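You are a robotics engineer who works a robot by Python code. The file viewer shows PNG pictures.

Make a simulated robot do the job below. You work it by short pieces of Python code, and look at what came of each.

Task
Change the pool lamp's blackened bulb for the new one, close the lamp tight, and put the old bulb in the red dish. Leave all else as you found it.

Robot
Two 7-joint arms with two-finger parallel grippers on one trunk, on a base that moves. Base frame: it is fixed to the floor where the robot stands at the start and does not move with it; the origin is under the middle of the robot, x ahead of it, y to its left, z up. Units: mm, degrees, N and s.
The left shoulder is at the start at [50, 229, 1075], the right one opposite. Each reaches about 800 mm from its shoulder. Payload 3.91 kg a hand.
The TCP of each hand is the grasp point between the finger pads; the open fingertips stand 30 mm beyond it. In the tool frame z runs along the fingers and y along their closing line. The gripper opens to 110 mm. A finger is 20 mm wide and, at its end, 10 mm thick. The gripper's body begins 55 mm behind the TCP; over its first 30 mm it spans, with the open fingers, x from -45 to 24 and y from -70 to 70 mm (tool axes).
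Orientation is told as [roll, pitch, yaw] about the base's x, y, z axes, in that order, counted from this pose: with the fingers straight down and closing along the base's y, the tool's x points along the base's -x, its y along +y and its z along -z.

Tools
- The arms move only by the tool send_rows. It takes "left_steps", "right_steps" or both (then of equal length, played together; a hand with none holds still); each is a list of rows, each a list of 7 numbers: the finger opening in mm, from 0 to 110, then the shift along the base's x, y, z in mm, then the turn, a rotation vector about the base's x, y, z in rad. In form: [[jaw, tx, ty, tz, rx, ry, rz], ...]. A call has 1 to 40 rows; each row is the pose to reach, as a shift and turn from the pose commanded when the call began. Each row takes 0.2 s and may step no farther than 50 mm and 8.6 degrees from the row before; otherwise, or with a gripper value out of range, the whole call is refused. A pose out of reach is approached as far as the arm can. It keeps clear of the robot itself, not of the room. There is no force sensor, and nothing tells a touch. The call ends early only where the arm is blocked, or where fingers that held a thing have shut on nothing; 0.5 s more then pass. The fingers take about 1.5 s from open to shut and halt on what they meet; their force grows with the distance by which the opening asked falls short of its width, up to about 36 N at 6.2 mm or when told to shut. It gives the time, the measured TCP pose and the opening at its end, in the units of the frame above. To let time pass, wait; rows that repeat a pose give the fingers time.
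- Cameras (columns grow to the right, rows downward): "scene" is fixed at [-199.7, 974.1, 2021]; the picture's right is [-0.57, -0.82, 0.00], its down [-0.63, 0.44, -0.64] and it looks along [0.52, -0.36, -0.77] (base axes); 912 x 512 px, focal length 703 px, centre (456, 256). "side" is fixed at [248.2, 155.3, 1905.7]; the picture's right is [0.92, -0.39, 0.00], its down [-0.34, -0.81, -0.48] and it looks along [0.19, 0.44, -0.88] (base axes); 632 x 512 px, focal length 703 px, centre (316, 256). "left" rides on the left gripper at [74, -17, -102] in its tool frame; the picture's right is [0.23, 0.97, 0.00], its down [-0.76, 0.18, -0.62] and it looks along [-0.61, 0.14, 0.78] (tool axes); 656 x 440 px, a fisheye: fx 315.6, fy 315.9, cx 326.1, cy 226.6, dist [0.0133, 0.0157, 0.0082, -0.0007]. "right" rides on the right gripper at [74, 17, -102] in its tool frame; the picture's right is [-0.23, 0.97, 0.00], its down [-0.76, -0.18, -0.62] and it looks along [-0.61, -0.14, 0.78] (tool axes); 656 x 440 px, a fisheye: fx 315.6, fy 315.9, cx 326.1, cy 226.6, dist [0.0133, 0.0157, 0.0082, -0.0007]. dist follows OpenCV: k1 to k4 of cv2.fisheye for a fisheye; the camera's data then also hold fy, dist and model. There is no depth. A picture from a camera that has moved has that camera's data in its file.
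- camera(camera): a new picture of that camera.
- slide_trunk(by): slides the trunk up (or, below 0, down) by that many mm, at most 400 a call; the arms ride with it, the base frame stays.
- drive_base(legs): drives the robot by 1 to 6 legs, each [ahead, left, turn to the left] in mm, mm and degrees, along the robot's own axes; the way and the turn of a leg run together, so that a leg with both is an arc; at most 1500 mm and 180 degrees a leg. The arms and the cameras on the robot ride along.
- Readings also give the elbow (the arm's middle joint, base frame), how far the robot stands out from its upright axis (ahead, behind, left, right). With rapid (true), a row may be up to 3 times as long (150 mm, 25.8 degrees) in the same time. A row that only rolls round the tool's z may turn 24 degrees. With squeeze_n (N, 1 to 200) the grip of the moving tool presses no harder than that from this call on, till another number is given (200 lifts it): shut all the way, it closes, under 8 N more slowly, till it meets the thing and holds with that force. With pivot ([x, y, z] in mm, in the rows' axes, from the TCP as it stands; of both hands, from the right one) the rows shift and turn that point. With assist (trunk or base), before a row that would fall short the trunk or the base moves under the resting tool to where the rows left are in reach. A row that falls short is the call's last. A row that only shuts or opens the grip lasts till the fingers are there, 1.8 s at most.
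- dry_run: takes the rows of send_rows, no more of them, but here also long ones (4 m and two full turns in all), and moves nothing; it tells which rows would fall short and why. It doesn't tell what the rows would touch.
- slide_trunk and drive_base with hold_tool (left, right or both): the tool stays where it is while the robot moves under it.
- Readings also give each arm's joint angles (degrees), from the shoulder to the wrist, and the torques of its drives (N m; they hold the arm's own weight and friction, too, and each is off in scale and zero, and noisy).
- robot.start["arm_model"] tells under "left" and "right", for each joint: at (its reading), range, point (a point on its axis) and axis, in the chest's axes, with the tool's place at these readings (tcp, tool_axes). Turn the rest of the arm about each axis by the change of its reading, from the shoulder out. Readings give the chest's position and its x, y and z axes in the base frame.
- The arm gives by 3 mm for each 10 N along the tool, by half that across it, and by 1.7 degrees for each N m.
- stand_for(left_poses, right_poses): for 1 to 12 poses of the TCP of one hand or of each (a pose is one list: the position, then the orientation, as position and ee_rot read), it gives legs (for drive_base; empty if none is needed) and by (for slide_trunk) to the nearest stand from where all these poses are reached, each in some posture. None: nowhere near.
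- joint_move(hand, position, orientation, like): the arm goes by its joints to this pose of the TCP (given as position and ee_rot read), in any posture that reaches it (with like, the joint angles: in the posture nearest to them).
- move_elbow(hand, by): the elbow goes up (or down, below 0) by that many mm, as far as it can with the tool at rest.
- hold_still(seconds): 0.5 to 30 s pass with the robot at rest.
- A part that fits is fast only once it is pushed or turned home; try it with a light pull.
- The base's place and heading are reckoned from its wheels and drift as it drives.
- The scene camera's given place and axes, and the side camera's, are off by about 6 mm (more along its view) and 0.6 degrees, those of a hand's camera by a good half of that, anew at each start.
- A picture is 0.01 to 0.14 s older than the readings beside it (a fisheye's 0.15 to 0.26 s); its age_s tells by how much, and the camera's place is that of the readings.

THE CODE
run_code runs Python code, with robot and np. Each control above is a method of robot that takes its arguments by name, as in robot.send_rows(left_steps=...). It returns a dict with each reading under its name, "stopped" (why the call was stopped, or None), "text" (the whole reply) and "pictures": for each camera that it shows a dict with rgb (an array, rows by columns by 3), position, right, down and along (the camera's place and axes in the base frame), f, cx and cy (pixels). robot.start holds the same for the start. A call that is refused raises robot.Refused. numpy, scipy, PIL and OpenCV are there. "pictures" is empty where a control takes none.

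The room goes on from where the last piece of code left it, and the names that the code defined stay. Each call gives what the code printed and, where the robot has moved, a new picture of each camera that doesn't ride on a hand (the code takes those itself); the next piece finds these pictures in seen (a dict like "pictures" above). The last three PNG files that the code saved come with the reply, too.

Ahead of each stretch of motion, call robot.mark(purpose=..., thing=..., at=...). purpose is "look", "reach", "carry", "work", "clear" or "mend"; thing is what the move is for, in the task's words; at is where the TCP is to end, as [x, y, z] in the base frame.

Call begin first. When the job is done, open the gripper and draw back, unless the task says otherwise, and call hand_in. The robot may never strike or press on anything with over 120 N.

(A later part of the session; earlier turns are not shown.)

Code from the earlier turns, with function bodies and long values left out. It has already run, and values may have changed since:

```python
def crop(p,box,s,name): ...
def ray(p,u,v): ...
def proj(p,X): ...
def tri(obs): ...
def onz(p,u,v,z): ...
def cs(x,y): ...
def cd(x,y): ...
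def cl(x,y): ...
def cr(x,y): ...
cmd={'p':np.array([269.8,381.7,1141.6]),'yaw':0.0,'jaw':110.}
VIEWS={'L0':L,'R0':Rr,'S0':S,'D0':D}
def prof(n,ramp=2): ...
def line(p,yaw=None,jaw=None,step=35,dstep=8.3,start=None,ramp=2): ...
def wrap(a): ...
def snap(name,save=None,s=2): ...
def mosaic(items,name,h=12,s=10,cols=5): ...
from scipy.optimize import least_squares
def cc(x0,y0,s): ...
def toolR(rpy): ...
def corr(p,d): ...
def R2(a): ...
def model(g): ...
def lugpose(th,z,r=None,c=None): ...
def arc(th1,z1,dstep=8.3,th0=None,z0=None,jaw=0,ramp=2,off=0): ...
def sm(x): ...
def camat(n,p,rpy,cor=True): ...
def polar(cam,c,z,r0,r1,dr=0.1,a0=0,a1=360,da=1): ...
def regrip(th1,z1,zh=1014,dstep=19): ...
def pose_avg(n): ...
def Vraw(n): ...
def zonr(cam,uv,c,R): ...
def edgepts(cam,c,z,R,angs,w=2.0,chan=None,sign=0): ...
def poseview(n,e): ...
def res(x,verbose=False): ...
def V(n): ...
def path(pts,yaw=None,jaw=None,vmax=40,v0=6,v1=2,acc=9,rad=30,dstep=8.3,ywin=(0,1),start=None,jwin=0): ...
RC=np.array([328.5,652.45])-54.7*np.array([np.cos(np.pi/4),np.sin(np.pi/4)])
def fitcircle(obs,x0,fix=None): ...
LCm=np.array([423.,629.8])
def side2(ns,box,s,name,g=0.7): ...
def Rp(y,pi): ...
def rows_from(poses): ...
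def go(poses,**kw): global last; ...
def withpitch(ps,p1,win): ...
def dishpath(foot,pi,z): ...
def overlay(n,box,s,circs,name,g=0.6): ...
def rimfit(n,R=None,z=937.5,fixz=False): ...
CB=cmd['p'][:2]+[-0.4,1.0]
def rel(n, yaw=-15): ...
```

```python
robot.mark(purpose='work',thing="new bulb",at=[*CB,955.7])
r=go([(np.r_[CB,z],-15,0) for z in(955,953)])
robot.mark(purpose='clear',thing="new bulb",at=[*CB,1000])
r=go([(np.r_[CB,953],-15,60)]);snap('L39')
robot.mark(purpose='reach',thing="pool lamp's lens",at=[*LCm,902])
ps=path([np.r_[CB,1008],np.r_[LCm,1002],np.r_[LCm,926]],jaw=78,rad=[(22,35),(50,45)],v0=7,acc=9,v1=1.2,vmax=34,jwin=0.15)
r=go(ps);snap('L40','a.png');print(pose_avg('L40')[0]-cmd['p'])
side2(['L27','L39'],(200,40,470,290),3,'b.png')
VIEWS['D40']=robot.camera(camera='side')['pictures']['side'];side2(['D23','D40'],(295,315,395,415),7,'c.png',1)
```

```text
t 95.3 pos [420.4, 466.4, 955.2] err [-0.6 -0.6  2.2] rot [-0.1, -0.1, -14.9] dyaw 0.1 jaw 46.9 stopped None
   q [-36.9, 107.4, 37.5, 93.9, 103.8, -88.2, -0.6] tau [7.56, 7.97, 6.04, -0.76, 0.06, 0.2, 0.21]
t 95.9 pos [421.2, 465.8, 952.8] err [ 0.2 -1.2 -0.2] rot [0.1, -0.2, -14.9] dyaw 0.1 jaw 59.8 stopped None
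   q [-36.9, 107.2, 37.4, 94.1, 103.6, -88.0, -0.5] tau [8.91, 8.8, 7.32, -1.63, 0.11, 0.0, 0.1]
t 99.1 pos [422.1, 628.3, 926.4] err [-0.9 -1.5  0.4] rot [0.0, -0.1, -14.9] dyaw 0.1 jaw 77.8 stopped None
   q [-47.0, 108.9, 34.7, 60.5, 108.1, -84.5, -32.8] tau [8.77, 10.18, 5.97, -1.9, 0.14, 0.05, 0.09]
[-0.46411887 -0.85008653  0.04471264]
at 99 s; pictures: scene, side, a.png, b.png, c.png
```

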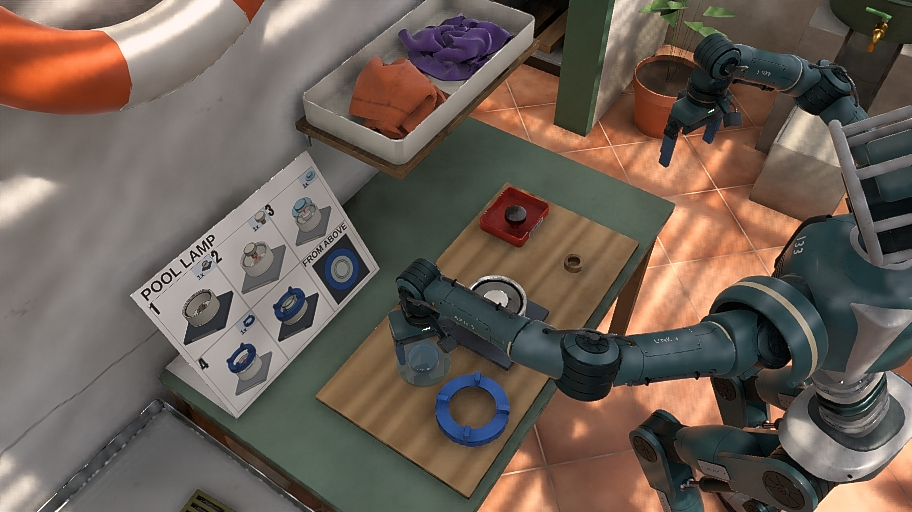

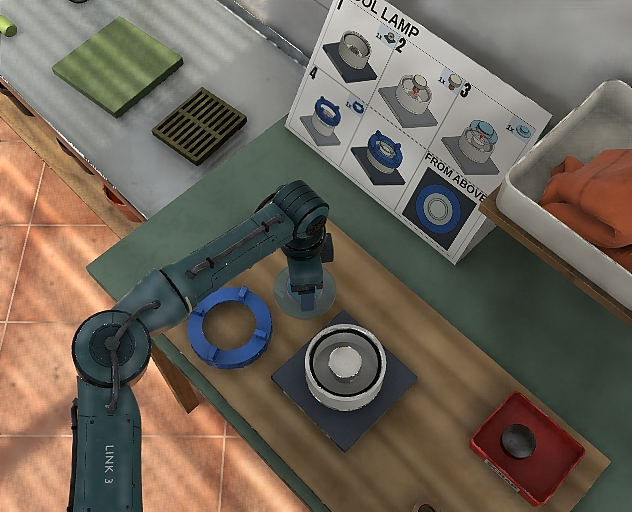

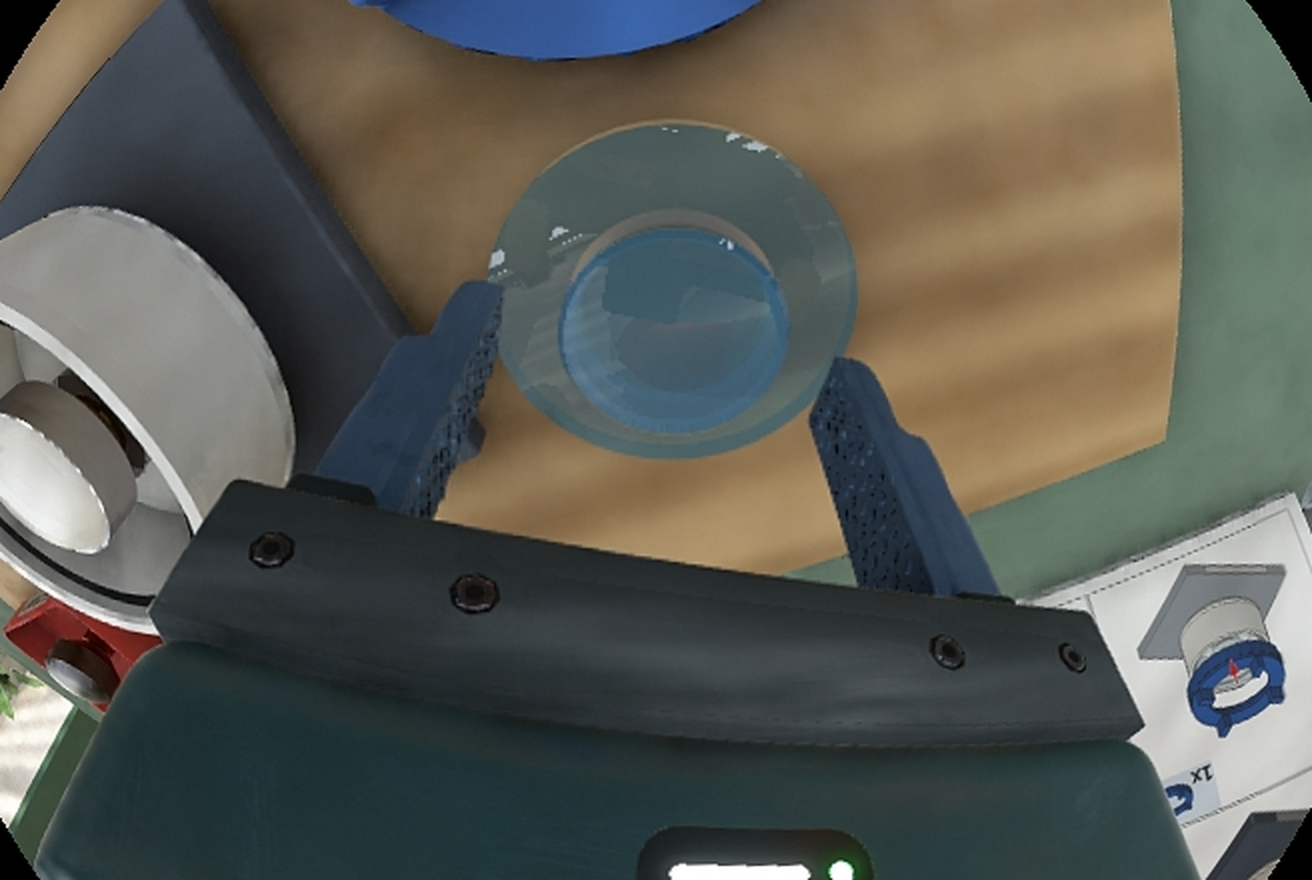

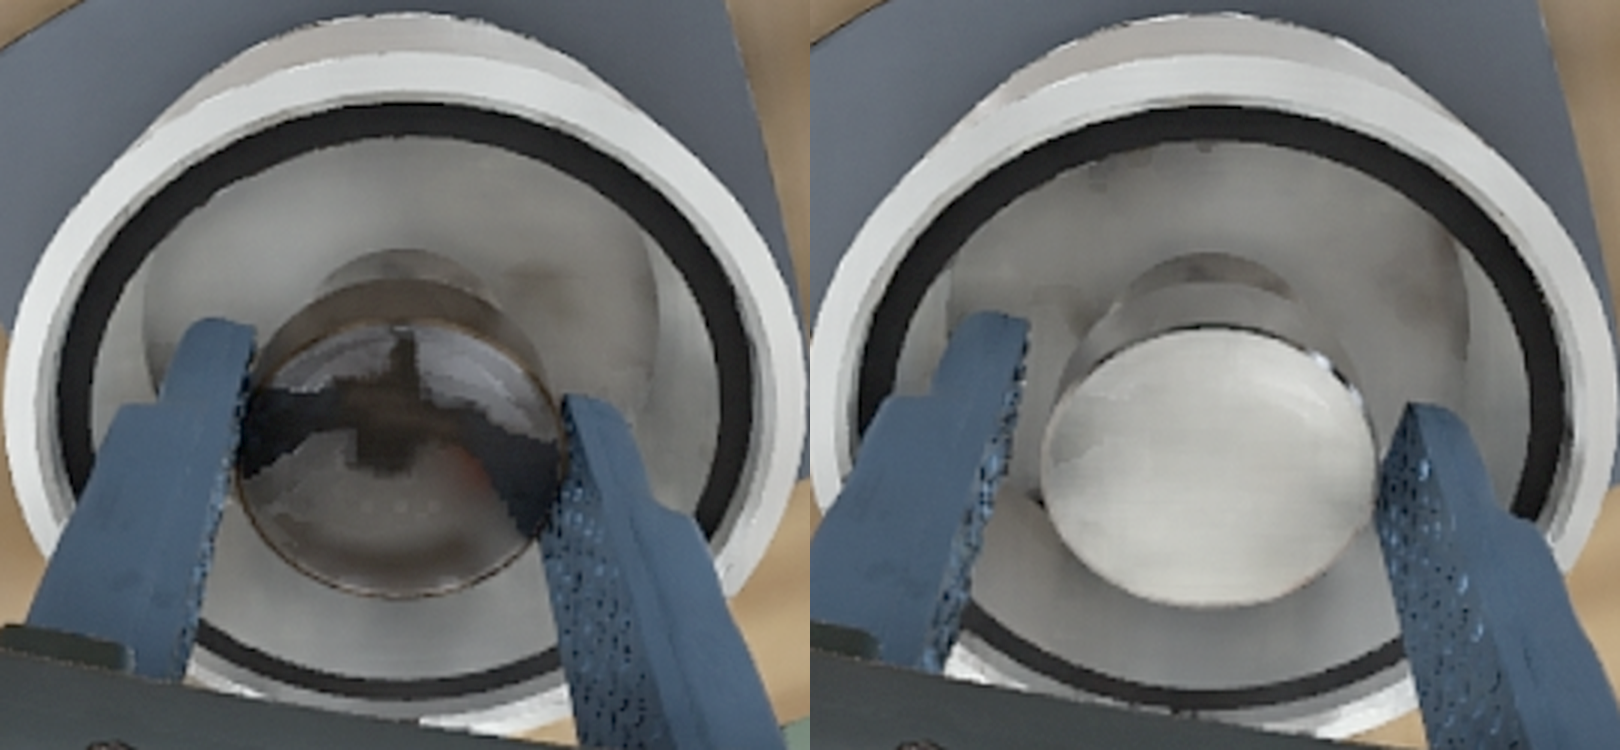

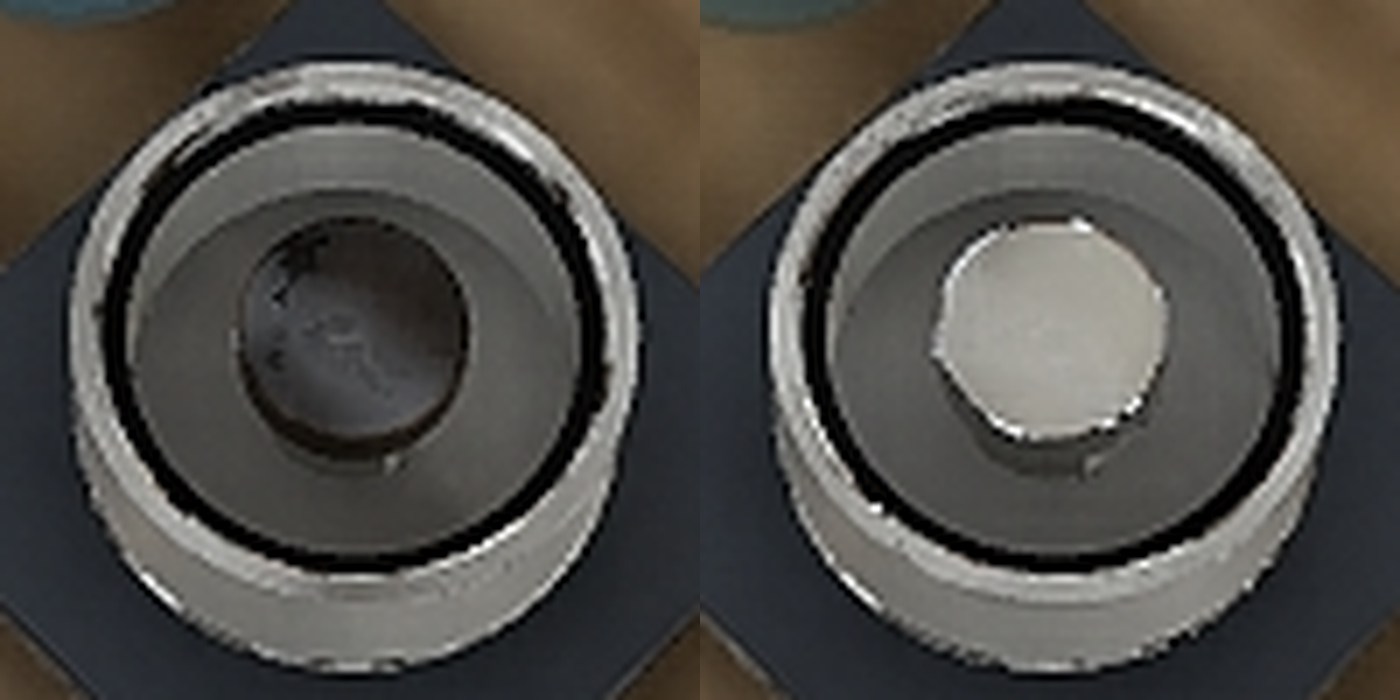

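```python
def lensrel(n,x0,yaw=-15,an=None):
    cam=camat(n,[0,0,0],[0,0,yaw]);x0=np.array(x0,float)
    an=yaw+(np.r_[np.arange(-25,30,2.),np.arange(115,130,2.),np.arange(228,250,2.)] if an is None else an)
    for w in(4,1.5):
        pts=edgepts(cam,x0[:2],x0[2],50.5,an,w,lambda im:im[...,0]-im[...,2],1)
        def f(x):return [np.hypot(*(onz(cam,*uv,x[2])[:2]-x[:2]))-50.5 for uv in pts]
        s=least_squares(f,x0,loss='soft_l1',f_scale=.15);x0=s.x
    return x0.round(2),round(float(np.std(s.fun)),2)
print(lensrel('L23',[0,0,-31]),lensrel('L24',[0,0,-31]));x,s=lensrel('L40',[1,2,-55]);print(x,s)
assert s<0.8 and np.abs(x[:2]).max()<5
t=np.r_[cmd['p'][:2]+x[:2]-[0.3,0],902]
r=go(path([t],v0=8,acc=6,v1=3)+[(t,-15,0)]);snap('L41');print(pose_avg('L41')[0]);xl,s=lensrel('L41',[0,0,-31]);print(xl,s)
assert 55<r['left_gripper_width']<61
CL=CB+[0.6,0]-xl[:2]
robot.mark(purpose='carry',thing="pool lamp's lens",at=[*CL,977.5])
ps=path([np.r_[t[:2],1014],np.r_[CL,1020],np.r_[CL,989]],rad=[(55,55),(35,20)],v0=4,acc=8,v1=1.0,vmax=34)
r=go(ps);snap('L42','a.png');print(pose_avg('L42')[0]-cmd['p']);side2(['L22','L42'],(200,30,470,280),3,'b.png')
```

```text
(array([ -0.08,  -0.25, -31.6 ]), 0.07) (array([ -0.11,  -0.26, -31.57]), 0.09)
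[  0.93   2.16 -55.43] 0.09
t 101.7 pos [423.0, 631.3, 902.2] err [-0.6 -0.7  0.2] rot [-0.1, -0.1, -14.8] dyaw 0.2 jaw 58.4 stopped None
   q [-50.9, 109.2, 34.5, 59.7, 109.7, -80.9, -33.6] tau [9.3, 9.29, 5.58, -1.76, -0.09, -0.03, 0.19]
[423.30805953 632.16181433 902.14609862]
[ -0.56  -0.16 -31.81] 0.09
t 105.2 pos [422.0, 465.7, 989.0] err [-0.2 -1.5  0. ] rot [-0.1, -0.1, -14.8] dyaw 0.2 jaw 57.8 stopped None
   q [-33.0, 109.4, 37.3, 91.8, 106.4, -92.1, -1.5] tau [9.18, 9.14, 7.39, -1.95, 0.02, 0.06, 0.14]
[ 0.42414416 -1.33900508 -0.49196462]
at 105 s; pictures: scene, side, a.png, b.png
```

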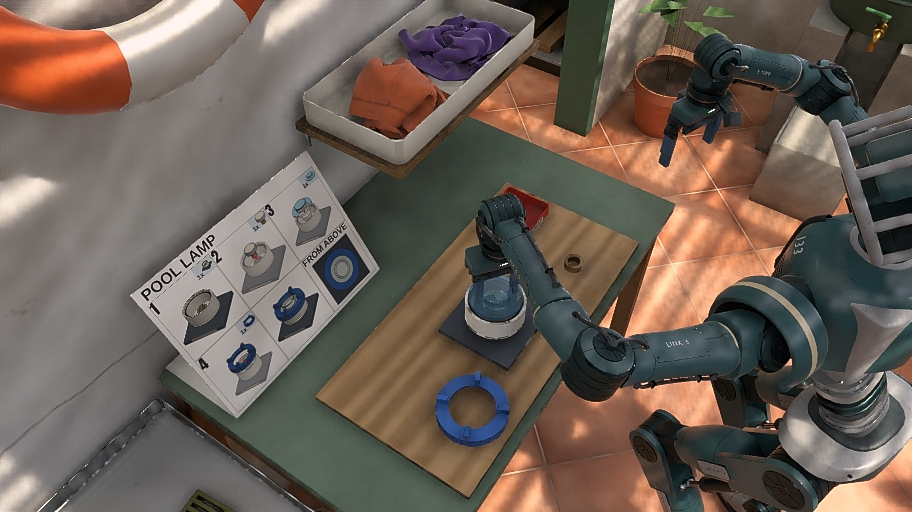

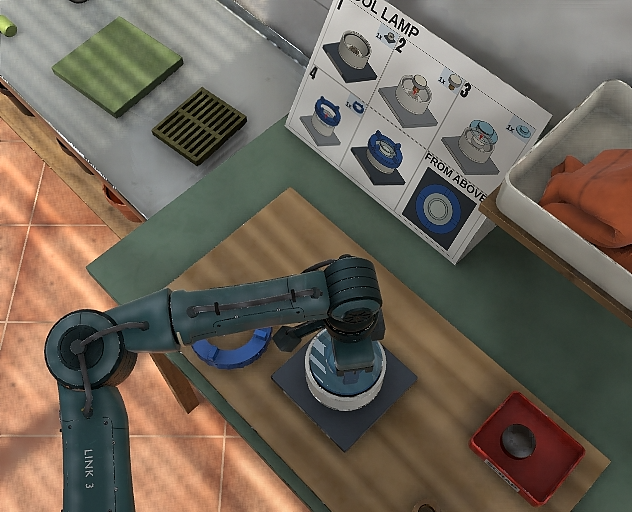

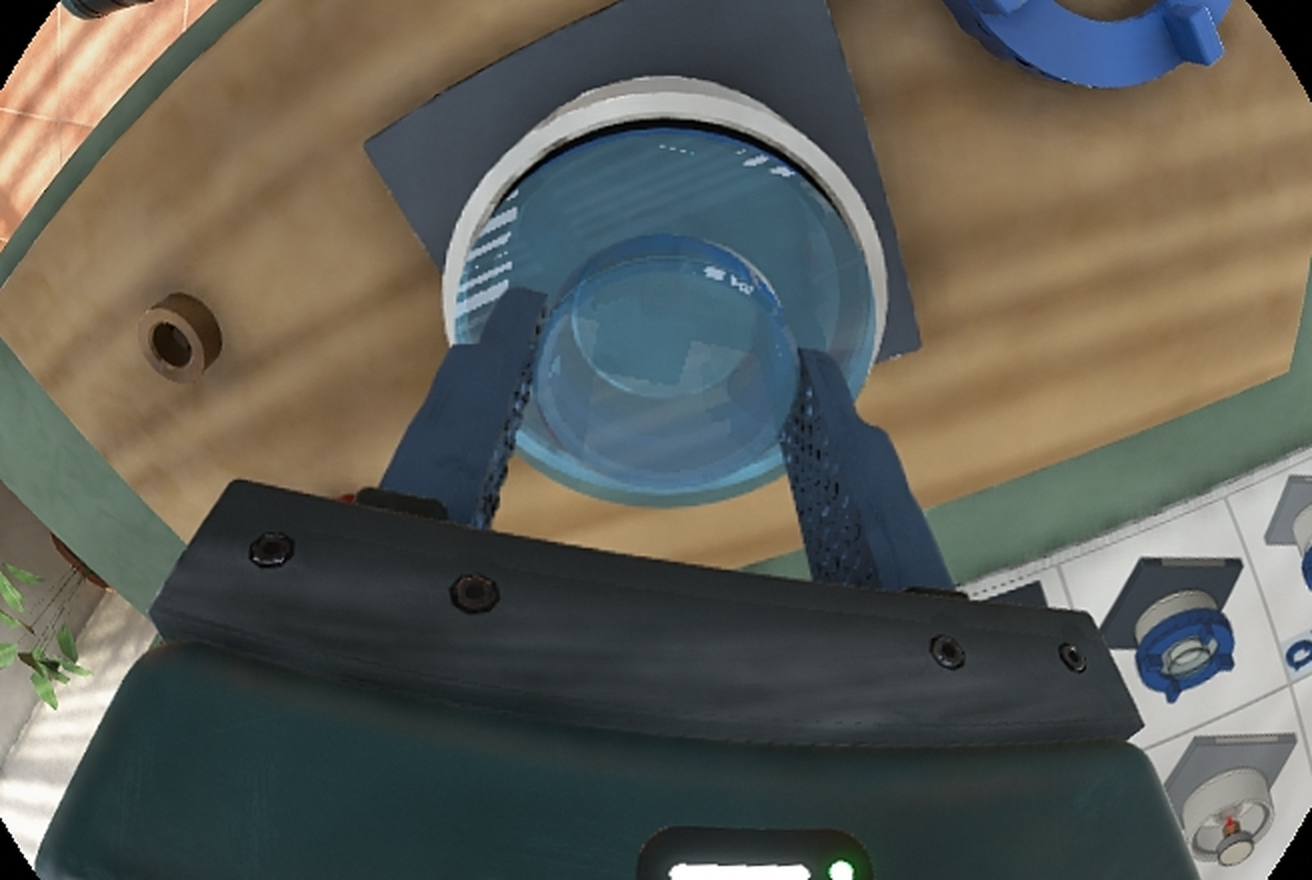

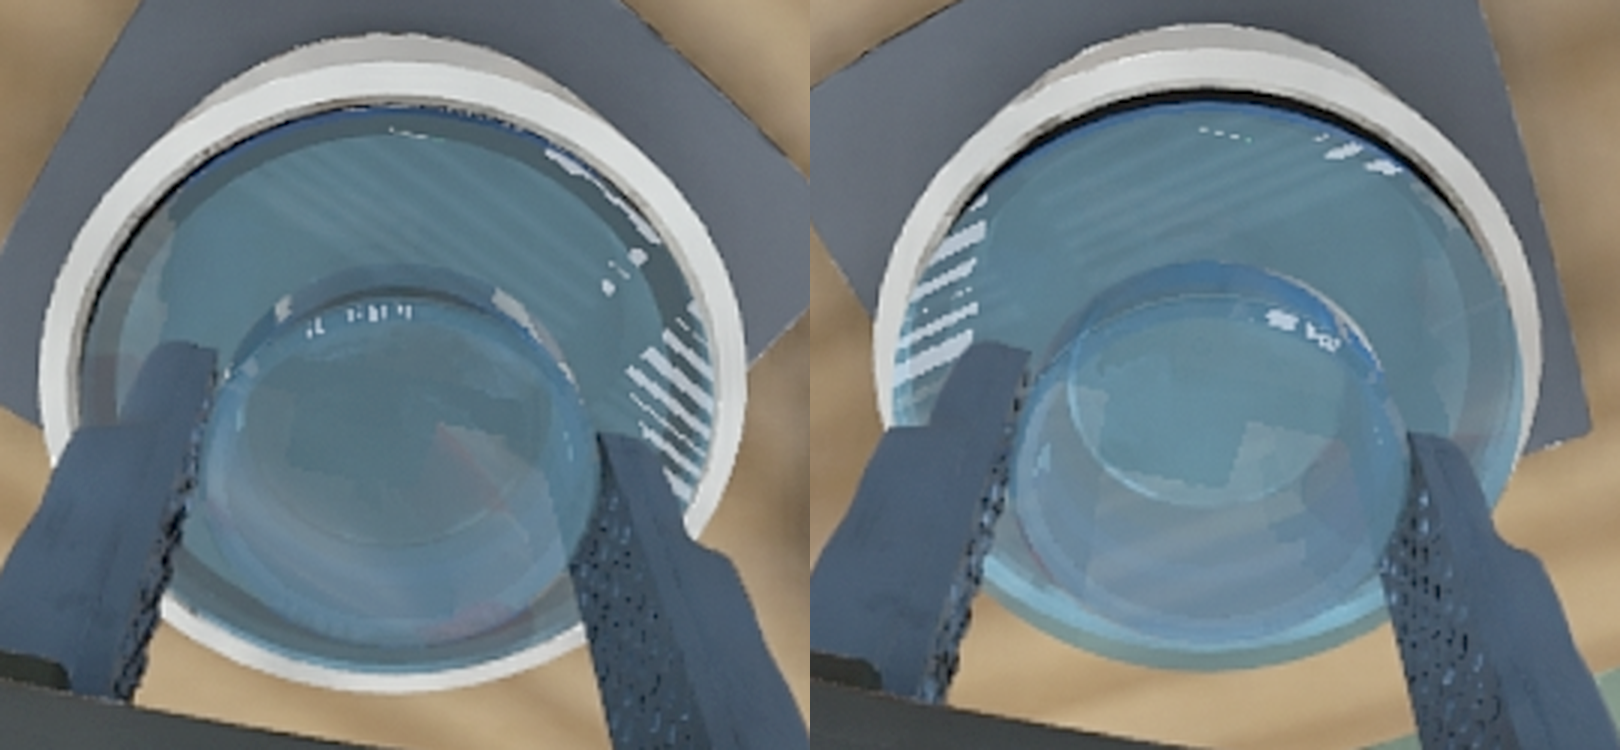

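```python
def outrel(n,x0,yaw=-15,R=57.8):
    cam=camat(n,[0,0,0],[0,0,yaw]);x0=np.array(x0,float)
    an=yaw+np.r_[np.arange(92,140,1.5),np.arange(240,266,1.5)]
    for w in(2.5,1.2):
        pts=edgepts(cam,x0[:2],x0[2],R,an,w,lambda im:im[...,2],-1)
        pin=edgepts(cam,x0[:2],x0[2],R-5.6,yaw+np.arange(150,230,2.),w,lambda im:im[...,0],1)
        def f(x):return [np.hypot(*(onz(cam,*uv,x[2])[:2]-x[:2]))-R for uv in pts]+[np.hypot(*(onz(cam,*uv,x[2])[:2]-x[:2]))-R+5.6 for uv in pin]
        s=least_squares(f,x0,loss='soft_l1',f_scale=.15);x0=s.x
    return x0.round(2),round(float(np.std(s.fun)),2)
a=outrel('L22',[0,0,-34]);b=outrel('L42',[0,0,-45]);print(a,b,outrel('L34',[0,0,-12]),outrel('L33',[0,1,-29]))
d=b[0]-a[0]-(xl-[-0.1,-0.25,-31.6]);print(d)
assert np.abs(d[:2]).max()<2.5
CL=cmd['p'][:2]+d[:2]*0.8;zs=989+d[2];print(zs)
r=go([(np.r_[CL,z],-15,0) for z in(987,984,981,zs+1,zs-1,zs-2,zs-2.2)]);snap('L43');print(pose_avg('L43')[0],outrel('L43',[0,0,-34]))
side2(['L22','L43'],(200,30,470,280),3,'b.png')
```

```text
(array([  0.5 ,  -1.  , -34.09]), 0.35) (array([ -0.13,  -0.1 , -45.32]), 0.13) (array([  0.86,  -0.23, -12.25]), 0.13) (array([  0.27,   1.71, -29.36]), 0.13)
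[ -0.17   0.81 -11.02]
977.98
t 106.7 pos [421.2, 467.0, 977.8] err [-0.8 -0.8  2. ] rot [-0.1, -0.2, -14.8] dyaw 0.2 jaw 57.8 stopped None
   q [-33.7, 108.8, 36.7, 92.4, 105.7, -90.6, -1.4] tau [7.79, 7.69, 5.52, -0.73, 0.21, 0.0, 0.18]
[422.02284943 467.08879476 978.13886395] (array([ -0.41,  -1.56, -34.18]), 0.12)
at 107 s; pictures: scene, side, b.png
```

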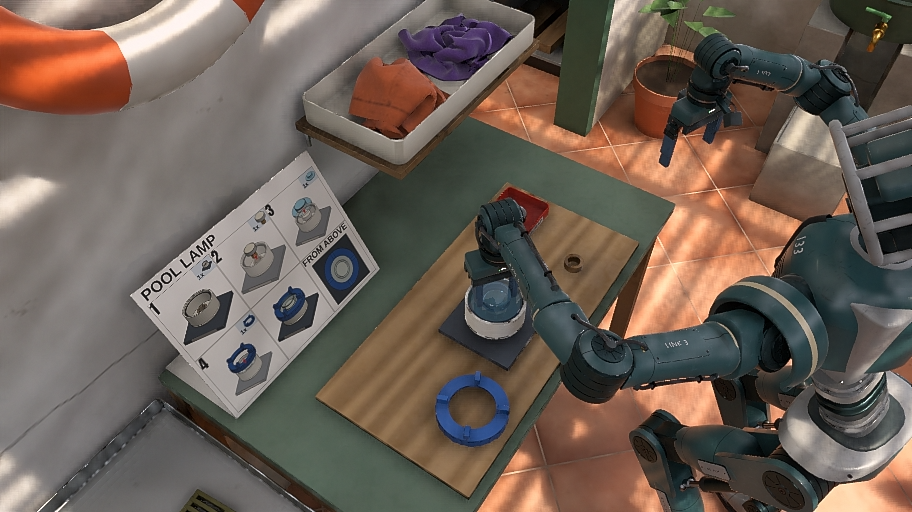

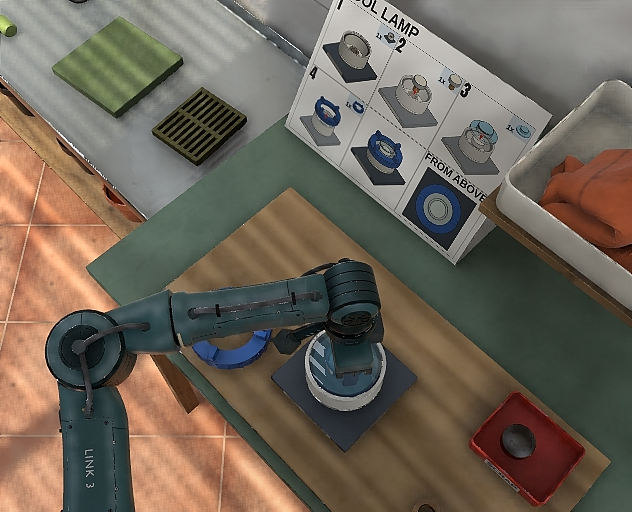

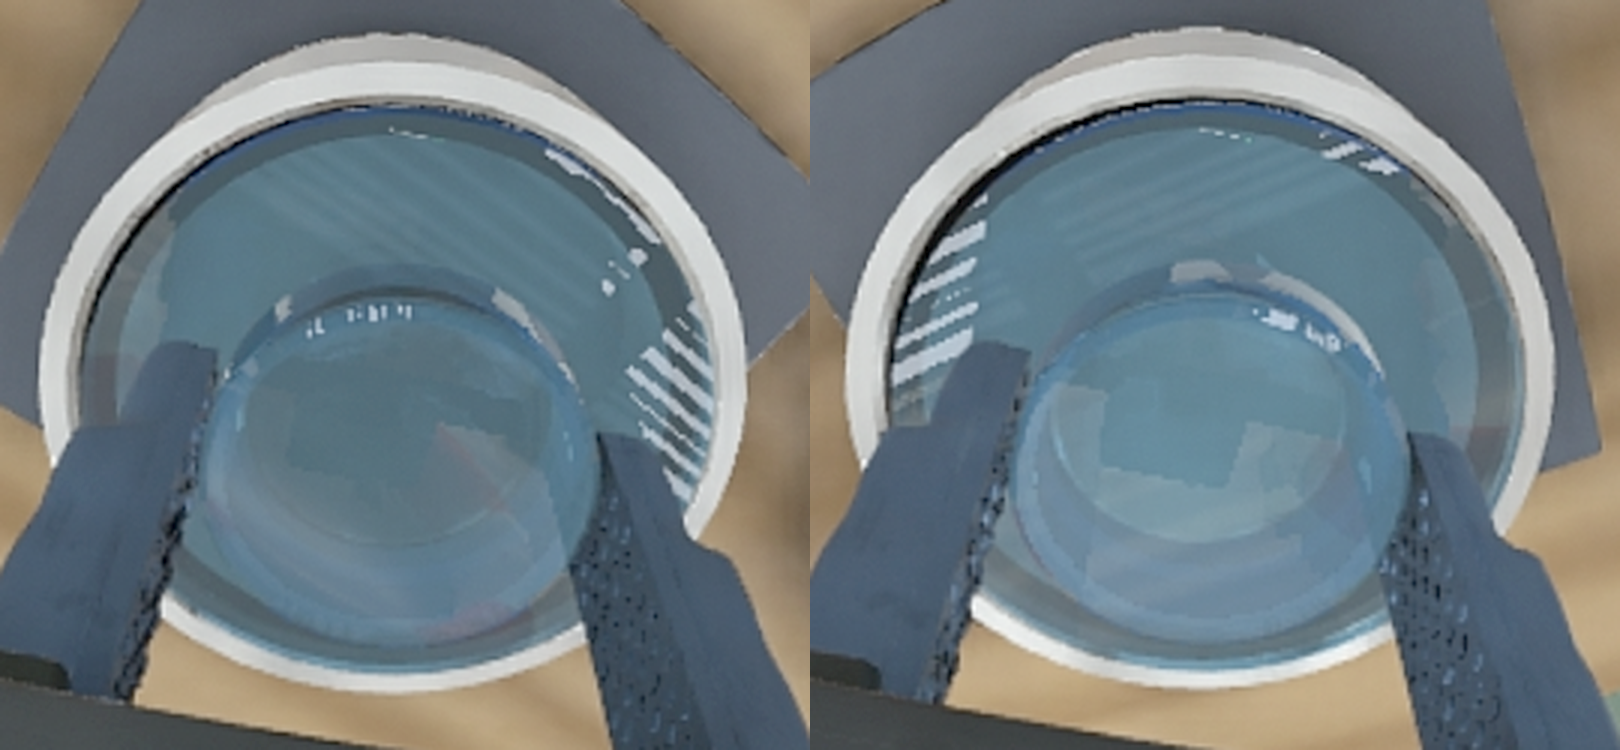

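```python
p0=np.r_[CL+[0,-1.3],977.6]
r=go([(np.r_[CL+[0,-0.7],977.6],-15,0),(p0,-15,0)])
robot.mark(purpose='clear',thing="pool lamp's lens",at=[*p0[:2],1015])
r=go([(p0,-15,74)]);snap('L44');print(outrel('L44',[0,0,-34]))
CC=p0[:2]+outrel('L44',[0,0,-34])[0][:2];print('lamp axis in command terms',CC)
t=lugpose(135,913.8,c=RC+[0.3,0.7])
robot.mark(purpose='reach',thing="pool lamp's ring",at=t.tolist())
ps=path([np.r_[p0[:2],1020],np.r_[t[:2],1002],np.r_[t[:2],938]],yaw=135,jaw=28,rad=[(22,35),(70,45)],v0=7,acc=9,v1=1.2,vmax=34,jwin=0.16,ywin=(0.05,0.99))
r=go(ps,squeeze_n=200);snap('L45','a.png');print(pose_avg('L45')[0]-cmd['p'])
def ringrel(n,x0,yaw):
    cam=camat(n,[0,0,0],[0,0,yaw]);x0=np.r_[R2(yaw)@x0[:2],x0[2]]
    an=yaw+np.r_[np.arange(-108,-100,2),np.arange(-76,-22,2),np.arange(24,74,2),np.arange(102,124,2)]
    for w in(4,1.5):
        pts=edgepts(cam,x0[:2],x0[2],65.5,an,w,lambda im:im[...,2]-im[...,0],-1)
        def f(x):return [np.hypot(*(onz(cam,*uv,x[2])[:2]-x[:2]))-65.5 for uv in pts]
        s=least_squares(f,x0,loss='soft_l1',f_scale=.15);x0=s.x
    return x0.round(2),np.r_[R2(-yaw)@x0[:2]].round(2),round(float(np.std(s.fun)),2)
for n,y in(('L2',-158.5),('L8',-116.8),('L12',-135),('L16',45),('L20',45)):print(n,ringrel(n,[-54.7,0,-31],y))
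print(ringrel('L45',[-54.7,0,-55],135))
VIEWS['D45']=robot.camera(camera='side')['pictures']['side'];side2(['D20','D45'],(295,315,395,415),7,'c.png',1)
```

```text
t 107.2 pos [421.4, 466.0, 979.3] err [-0.6 -0.5  1.7] rot [-0.1, -0.2, -14.8] dyaw 0.2 jaw 57.8 stopped None
   q [-33.5, 108.7, 36.7, 92.8, 105.7, -90.7, -1.2] tau [8.2, 9.42, 6.85, -1.9, 0.17, -0.1, 0.08]
t 108.0 pos [421.3, 466.0, 979.3] err [-0.7 -0.5  1.7] rot [-0.1, -0.2, -14.8] dyaw 0.2 jaw 74.0 stopped None
   q [-33.5, 108.7, 36.7, 92.8, 105.7, -90.7, -1.2] tau [8.96, 9.63, 6.94, -1.76, 0.06, -0.07, 0.13]
(array([  0.54,   0.1 , -34.14]), 0.13)
lamp axis in command terms [422.564 466.608]
t 114.1 pos [252.4, 651.7, 938.6] err [ 1.  -1.5  0.6] rot [0.0, -0.1, 135.0] dyaw 0.0 jaw 28.0 stopped None
   q [28.4, 118.7, -50.7, 86.7, 117.0, -74.2, 109.1] tau [3.14, 12.16, 5.89, -2.46, 0.04, 0.05, 0.16]
[ 0.64539701 -0.92705243  0.79989079]
L2 (array([ 51.48,  20.35, -30.63]), array([-55.36,  -0.06]), 0.08)
L8 (array([ 24.8 ,  48.42, -30.85]), array([-54.4 ,   0.31]), 0.06)
L12 (array([ 38.63,  38.61, -31.48]), array([-5.462e+01,  2.000e-02]), 0.05)
L16 (array([-38.85, -38.47, -31.49]), array([-54.68,   0.27]), 0.05)
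L20 (array([-38.69, -38.62, -31.4 ]), array([-5.467e+01,  4.000e-02]), 0.05)
(array([ 37.26, -39.16, -57.23]), array([-54.04,   1.35]), 0.09)
at 114 s; pictures: scene, side, a.png, c.png
```

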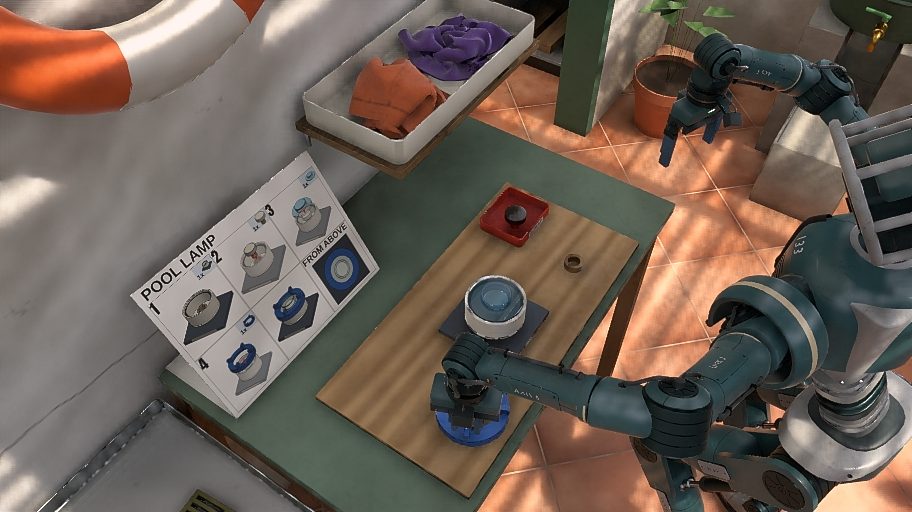

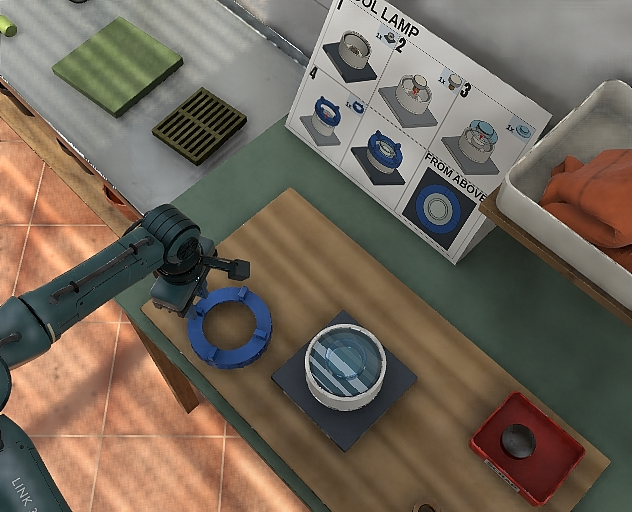

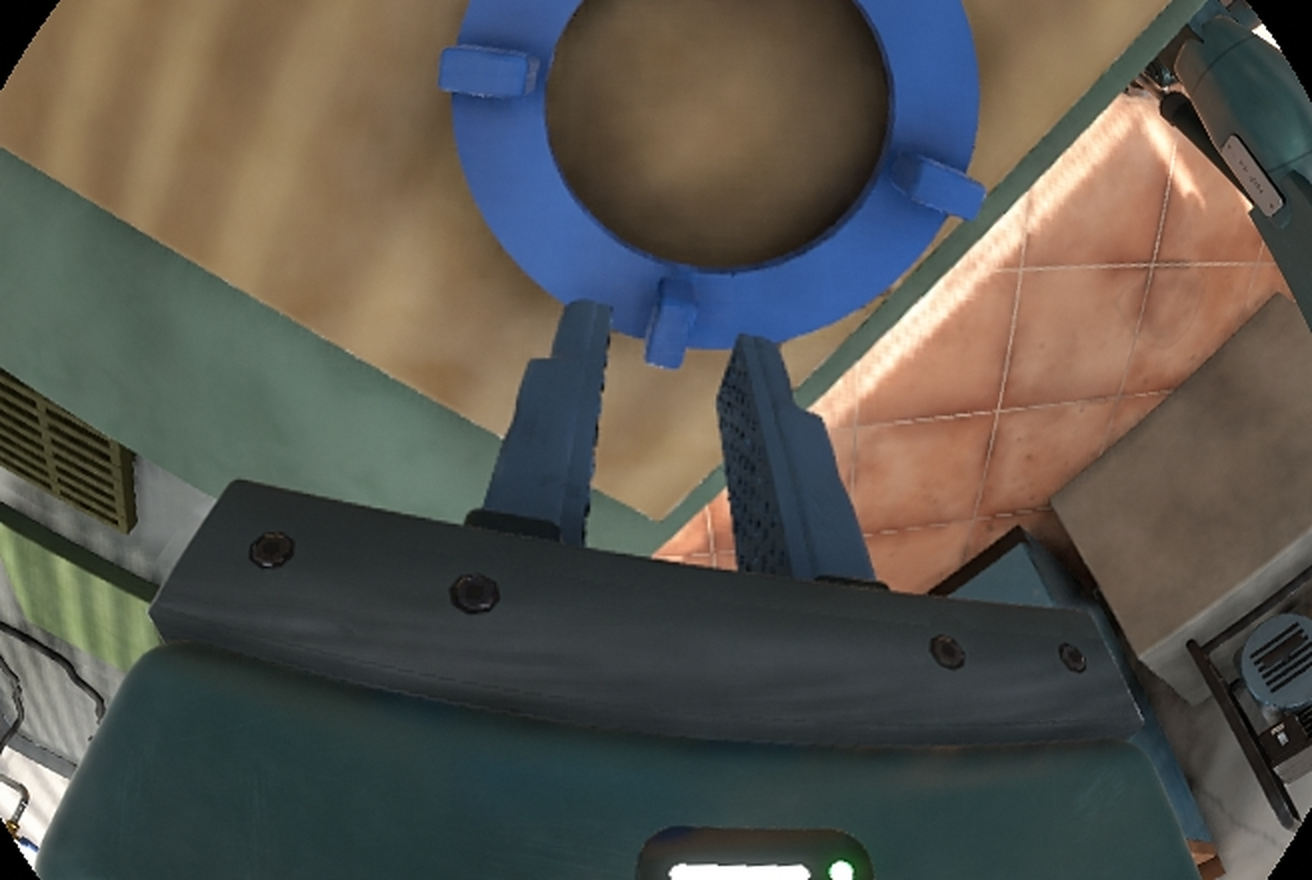

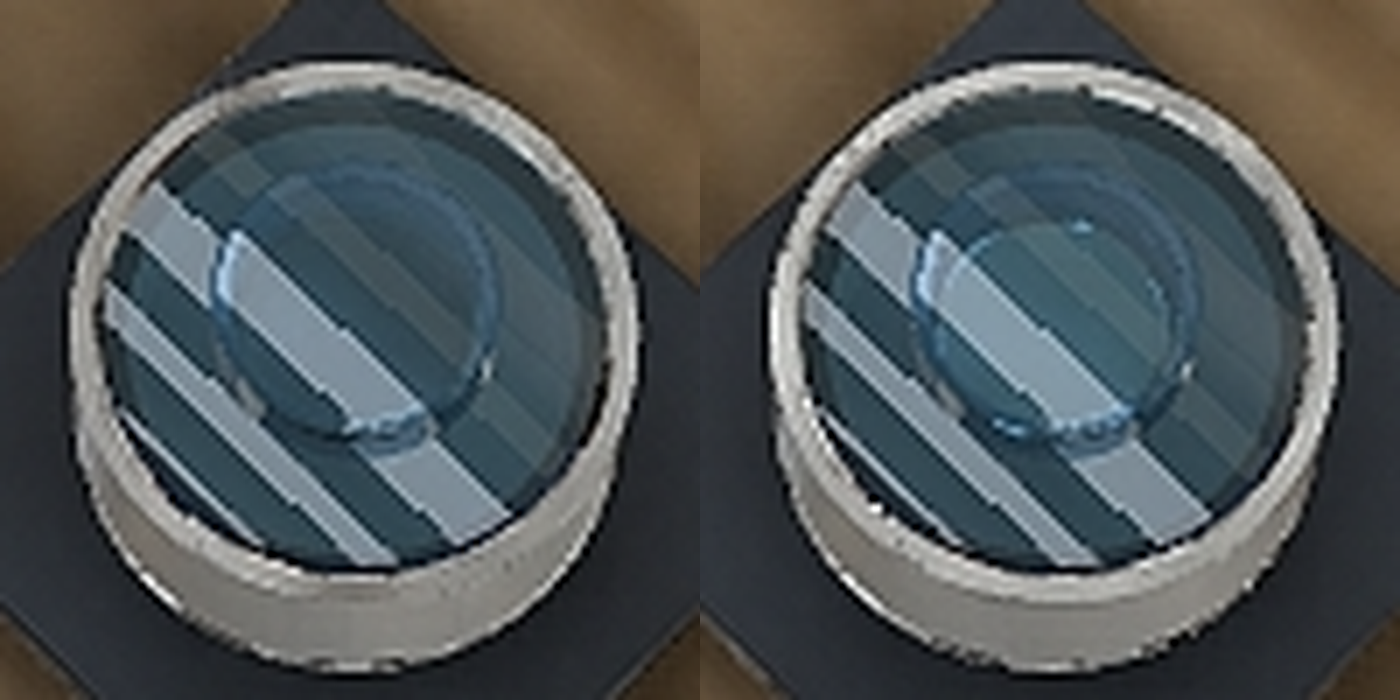

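```python
t=cmd['p']+[-1.4,-0.5,-25.4]
r=go(path([t],v0=8,acc=6,v1=3)+[(t,135,0)]);snap('L46');xr=ringrel('L46',[-54.7,0,-31],135);print(xr)
assert 8<r['left_gripper_width']<11
C=np.array([421.6,467.0]);RL=-xr[1][0]
h=lugpose(135,999)
robot.mark(purpose='carry',thing="pool lamp's ring",at=lugpose(135,989).tolist())
ps=path([np.r_[t[:2],1030],np.r_[h[:2],1040],h],rad=[(75,55),(35,22)],v0=4,acc=8,v1=1.0,vmax=34)
for p in ps:print(p[0].round(0),end=' ')
r=go(ps);snap('L47','a.png');print(pose_avg('L47')[0]-cmd['p'],ringrel('L47',[-54.7,0,-31],135))
def gaskrel(n,x0,yaw):
    cam=camat(n,[0,0,0],[0,0,yaw]);x0=np.r_[R2(yaw)@x0[:2],x0[2]]
    an=yaw+np.r_[np.arange(-50,116,2)]
    for w in(2,1.):
        pts=edgepts(cam,x0[:2],x0[2],46.4,an,w,lambda im:im[...,1],-1)
        def f(x):return [np.hypot(*(onz(cam,*uv,x0[2])[:2]-x[:2]))-46.4 for uv in pts]
        s=least_squares(f,x0[:2],loss='cauchy',f_scale=.15);x0[:2]=s.x
    return x0.round(2),np.r_[R2(-yaw)@x0[:2]].round(2),round(float(np.median(np.abs(s.fun))),2)
print(gaskrel('L47',[-54.7,0,-62],135),gaskrel('L16',[-54.7,0,-55.6],45))
```

```text
t 116.1 pos [250.4, 651.6, 913.6] err [ 0.4 -1.1  1. ] rot [0.0, -0.1, 134.9] dyaw -0.1 jaw 9.0 stopped None
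   q [28.6, 117.4, -53.8, 87.7, 116.1, -70.7, 109.5] tau [2.92, 12.74, 5.91, -2.76, 0.07, 0.04, 0.16]
(array([ 38.66, -38.47, -30.79]), array([-54.54,  -0.13]), 0.07)
[250. 653. 916.] [250. 653. 922.] [250. 653. 936.] [250. 653. 957.] [252. 650. 985.] [ 261.  640. 1016.] [ 280.  619. 1032.] [ 303.  594. 1034.] [ 325.  570. 1036.] [ 348.  545. 1037.] [ 368.  522. 1038.] [ 381.  507. 1028.] [ 383.  506. 1013.] [ 383.  506. 1005.] [ 383.  506. 1001.] [ 383.  506. 1000.] [383. 506. 999.] t 119.6 pos [381.6, 504.7, 998.0] err [-1.4 -0.9 -1. ] rot [0.0, -0.2, 135.0] dyaw 0.0 jaw 9.0 stopped None
   q [-5.9, 124.2, -5.7, 93.6, 123.9, -77.4, 134.7] tau [8.42, 10.84, 5.93, -3.13, 0.01, 0.11, 0.16]
[-0.85408292 -0.42717364 -0.53554582] (array([ 38.61, -38.44, -30.82]), array([-54.49,  -0.12]), 0.06)
(array([ 39.55, -38.53, -62.  ]), array([-55.21,  -0.72]), 0.09) (array([-37.4 , -37.68, -55.6 ]), array([-53.09,  -0.2 ]), 0.11)
at 120 s; pictures: scene, side, a.png
```

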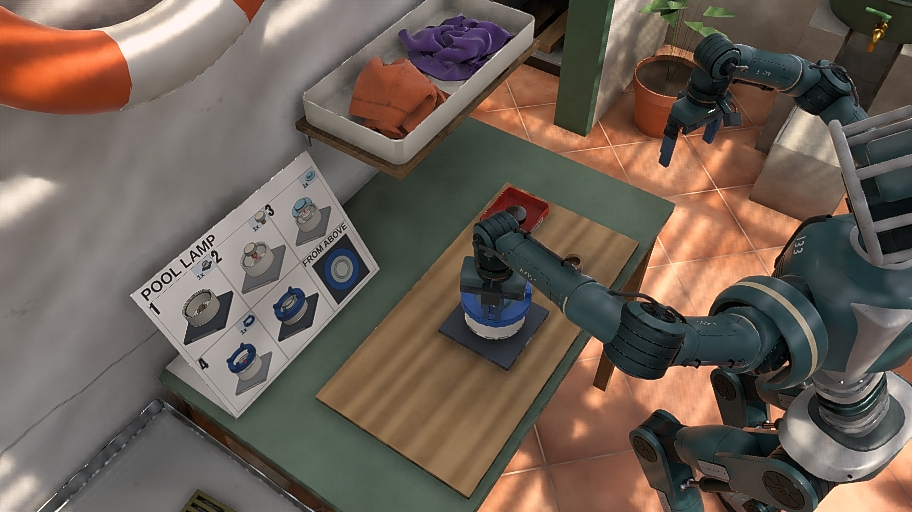

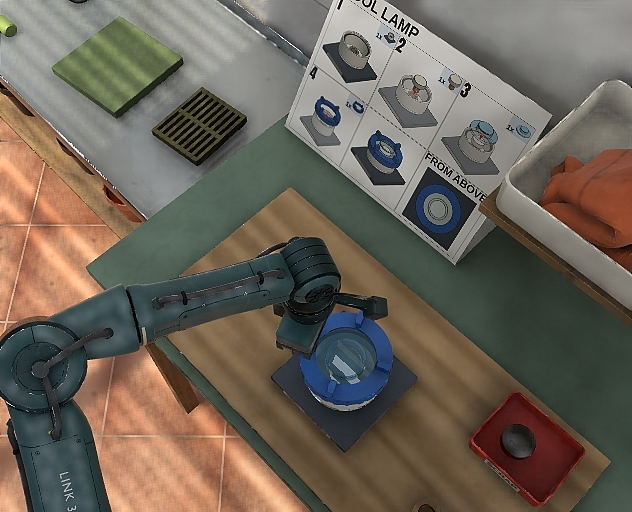

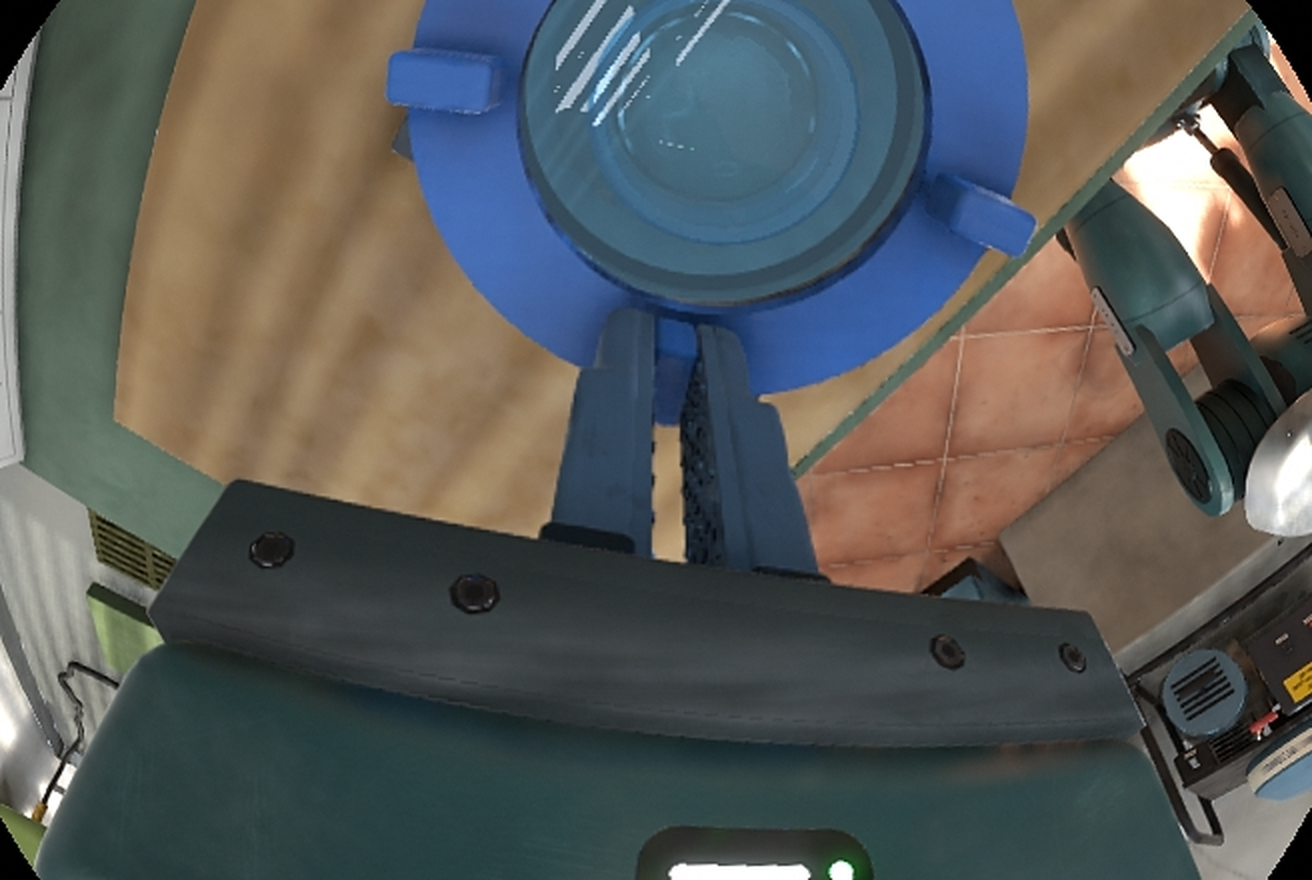

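```python
C=np.array([422.2,466.9])
r=go([(lugpose(135,z),135,0) for z in(997,994.5,992,990,988.3,987.2,986.8)]);snap('L48','a.png');print(pose_avg('L48')[0],ringrel('L48',[-54.7,0,-31],135),gaskrel('L48',[-54.7,0,-51.5],135))
```

```text
t 121.1 pos [384.4, 503.7, 988.6] err [ 0.8 -1.8  1.8] rot [0.1, -0.2, 135.0] dyaw 0.0 jaw 9.0 stopped None
   q [-6.9, 123.5, -5.8, 94.1, 123.2, -76.1, 135.2] tau [6.04, 9.36, 5.94, -2.65, 0.35, 0.59, 0.14]
[383.7189504  504.53783766 988.89007866] (array([ 38.6 , -38.54, -30.71]), array([-5.454e+01, -4.000e-02]), 0.06) (array([ 38.46, -38.49, -51.5 ]), array([-5.441e+01,  2.000e-02]), 0.06)
at 121 s; pictures: scene, side, a.png
```

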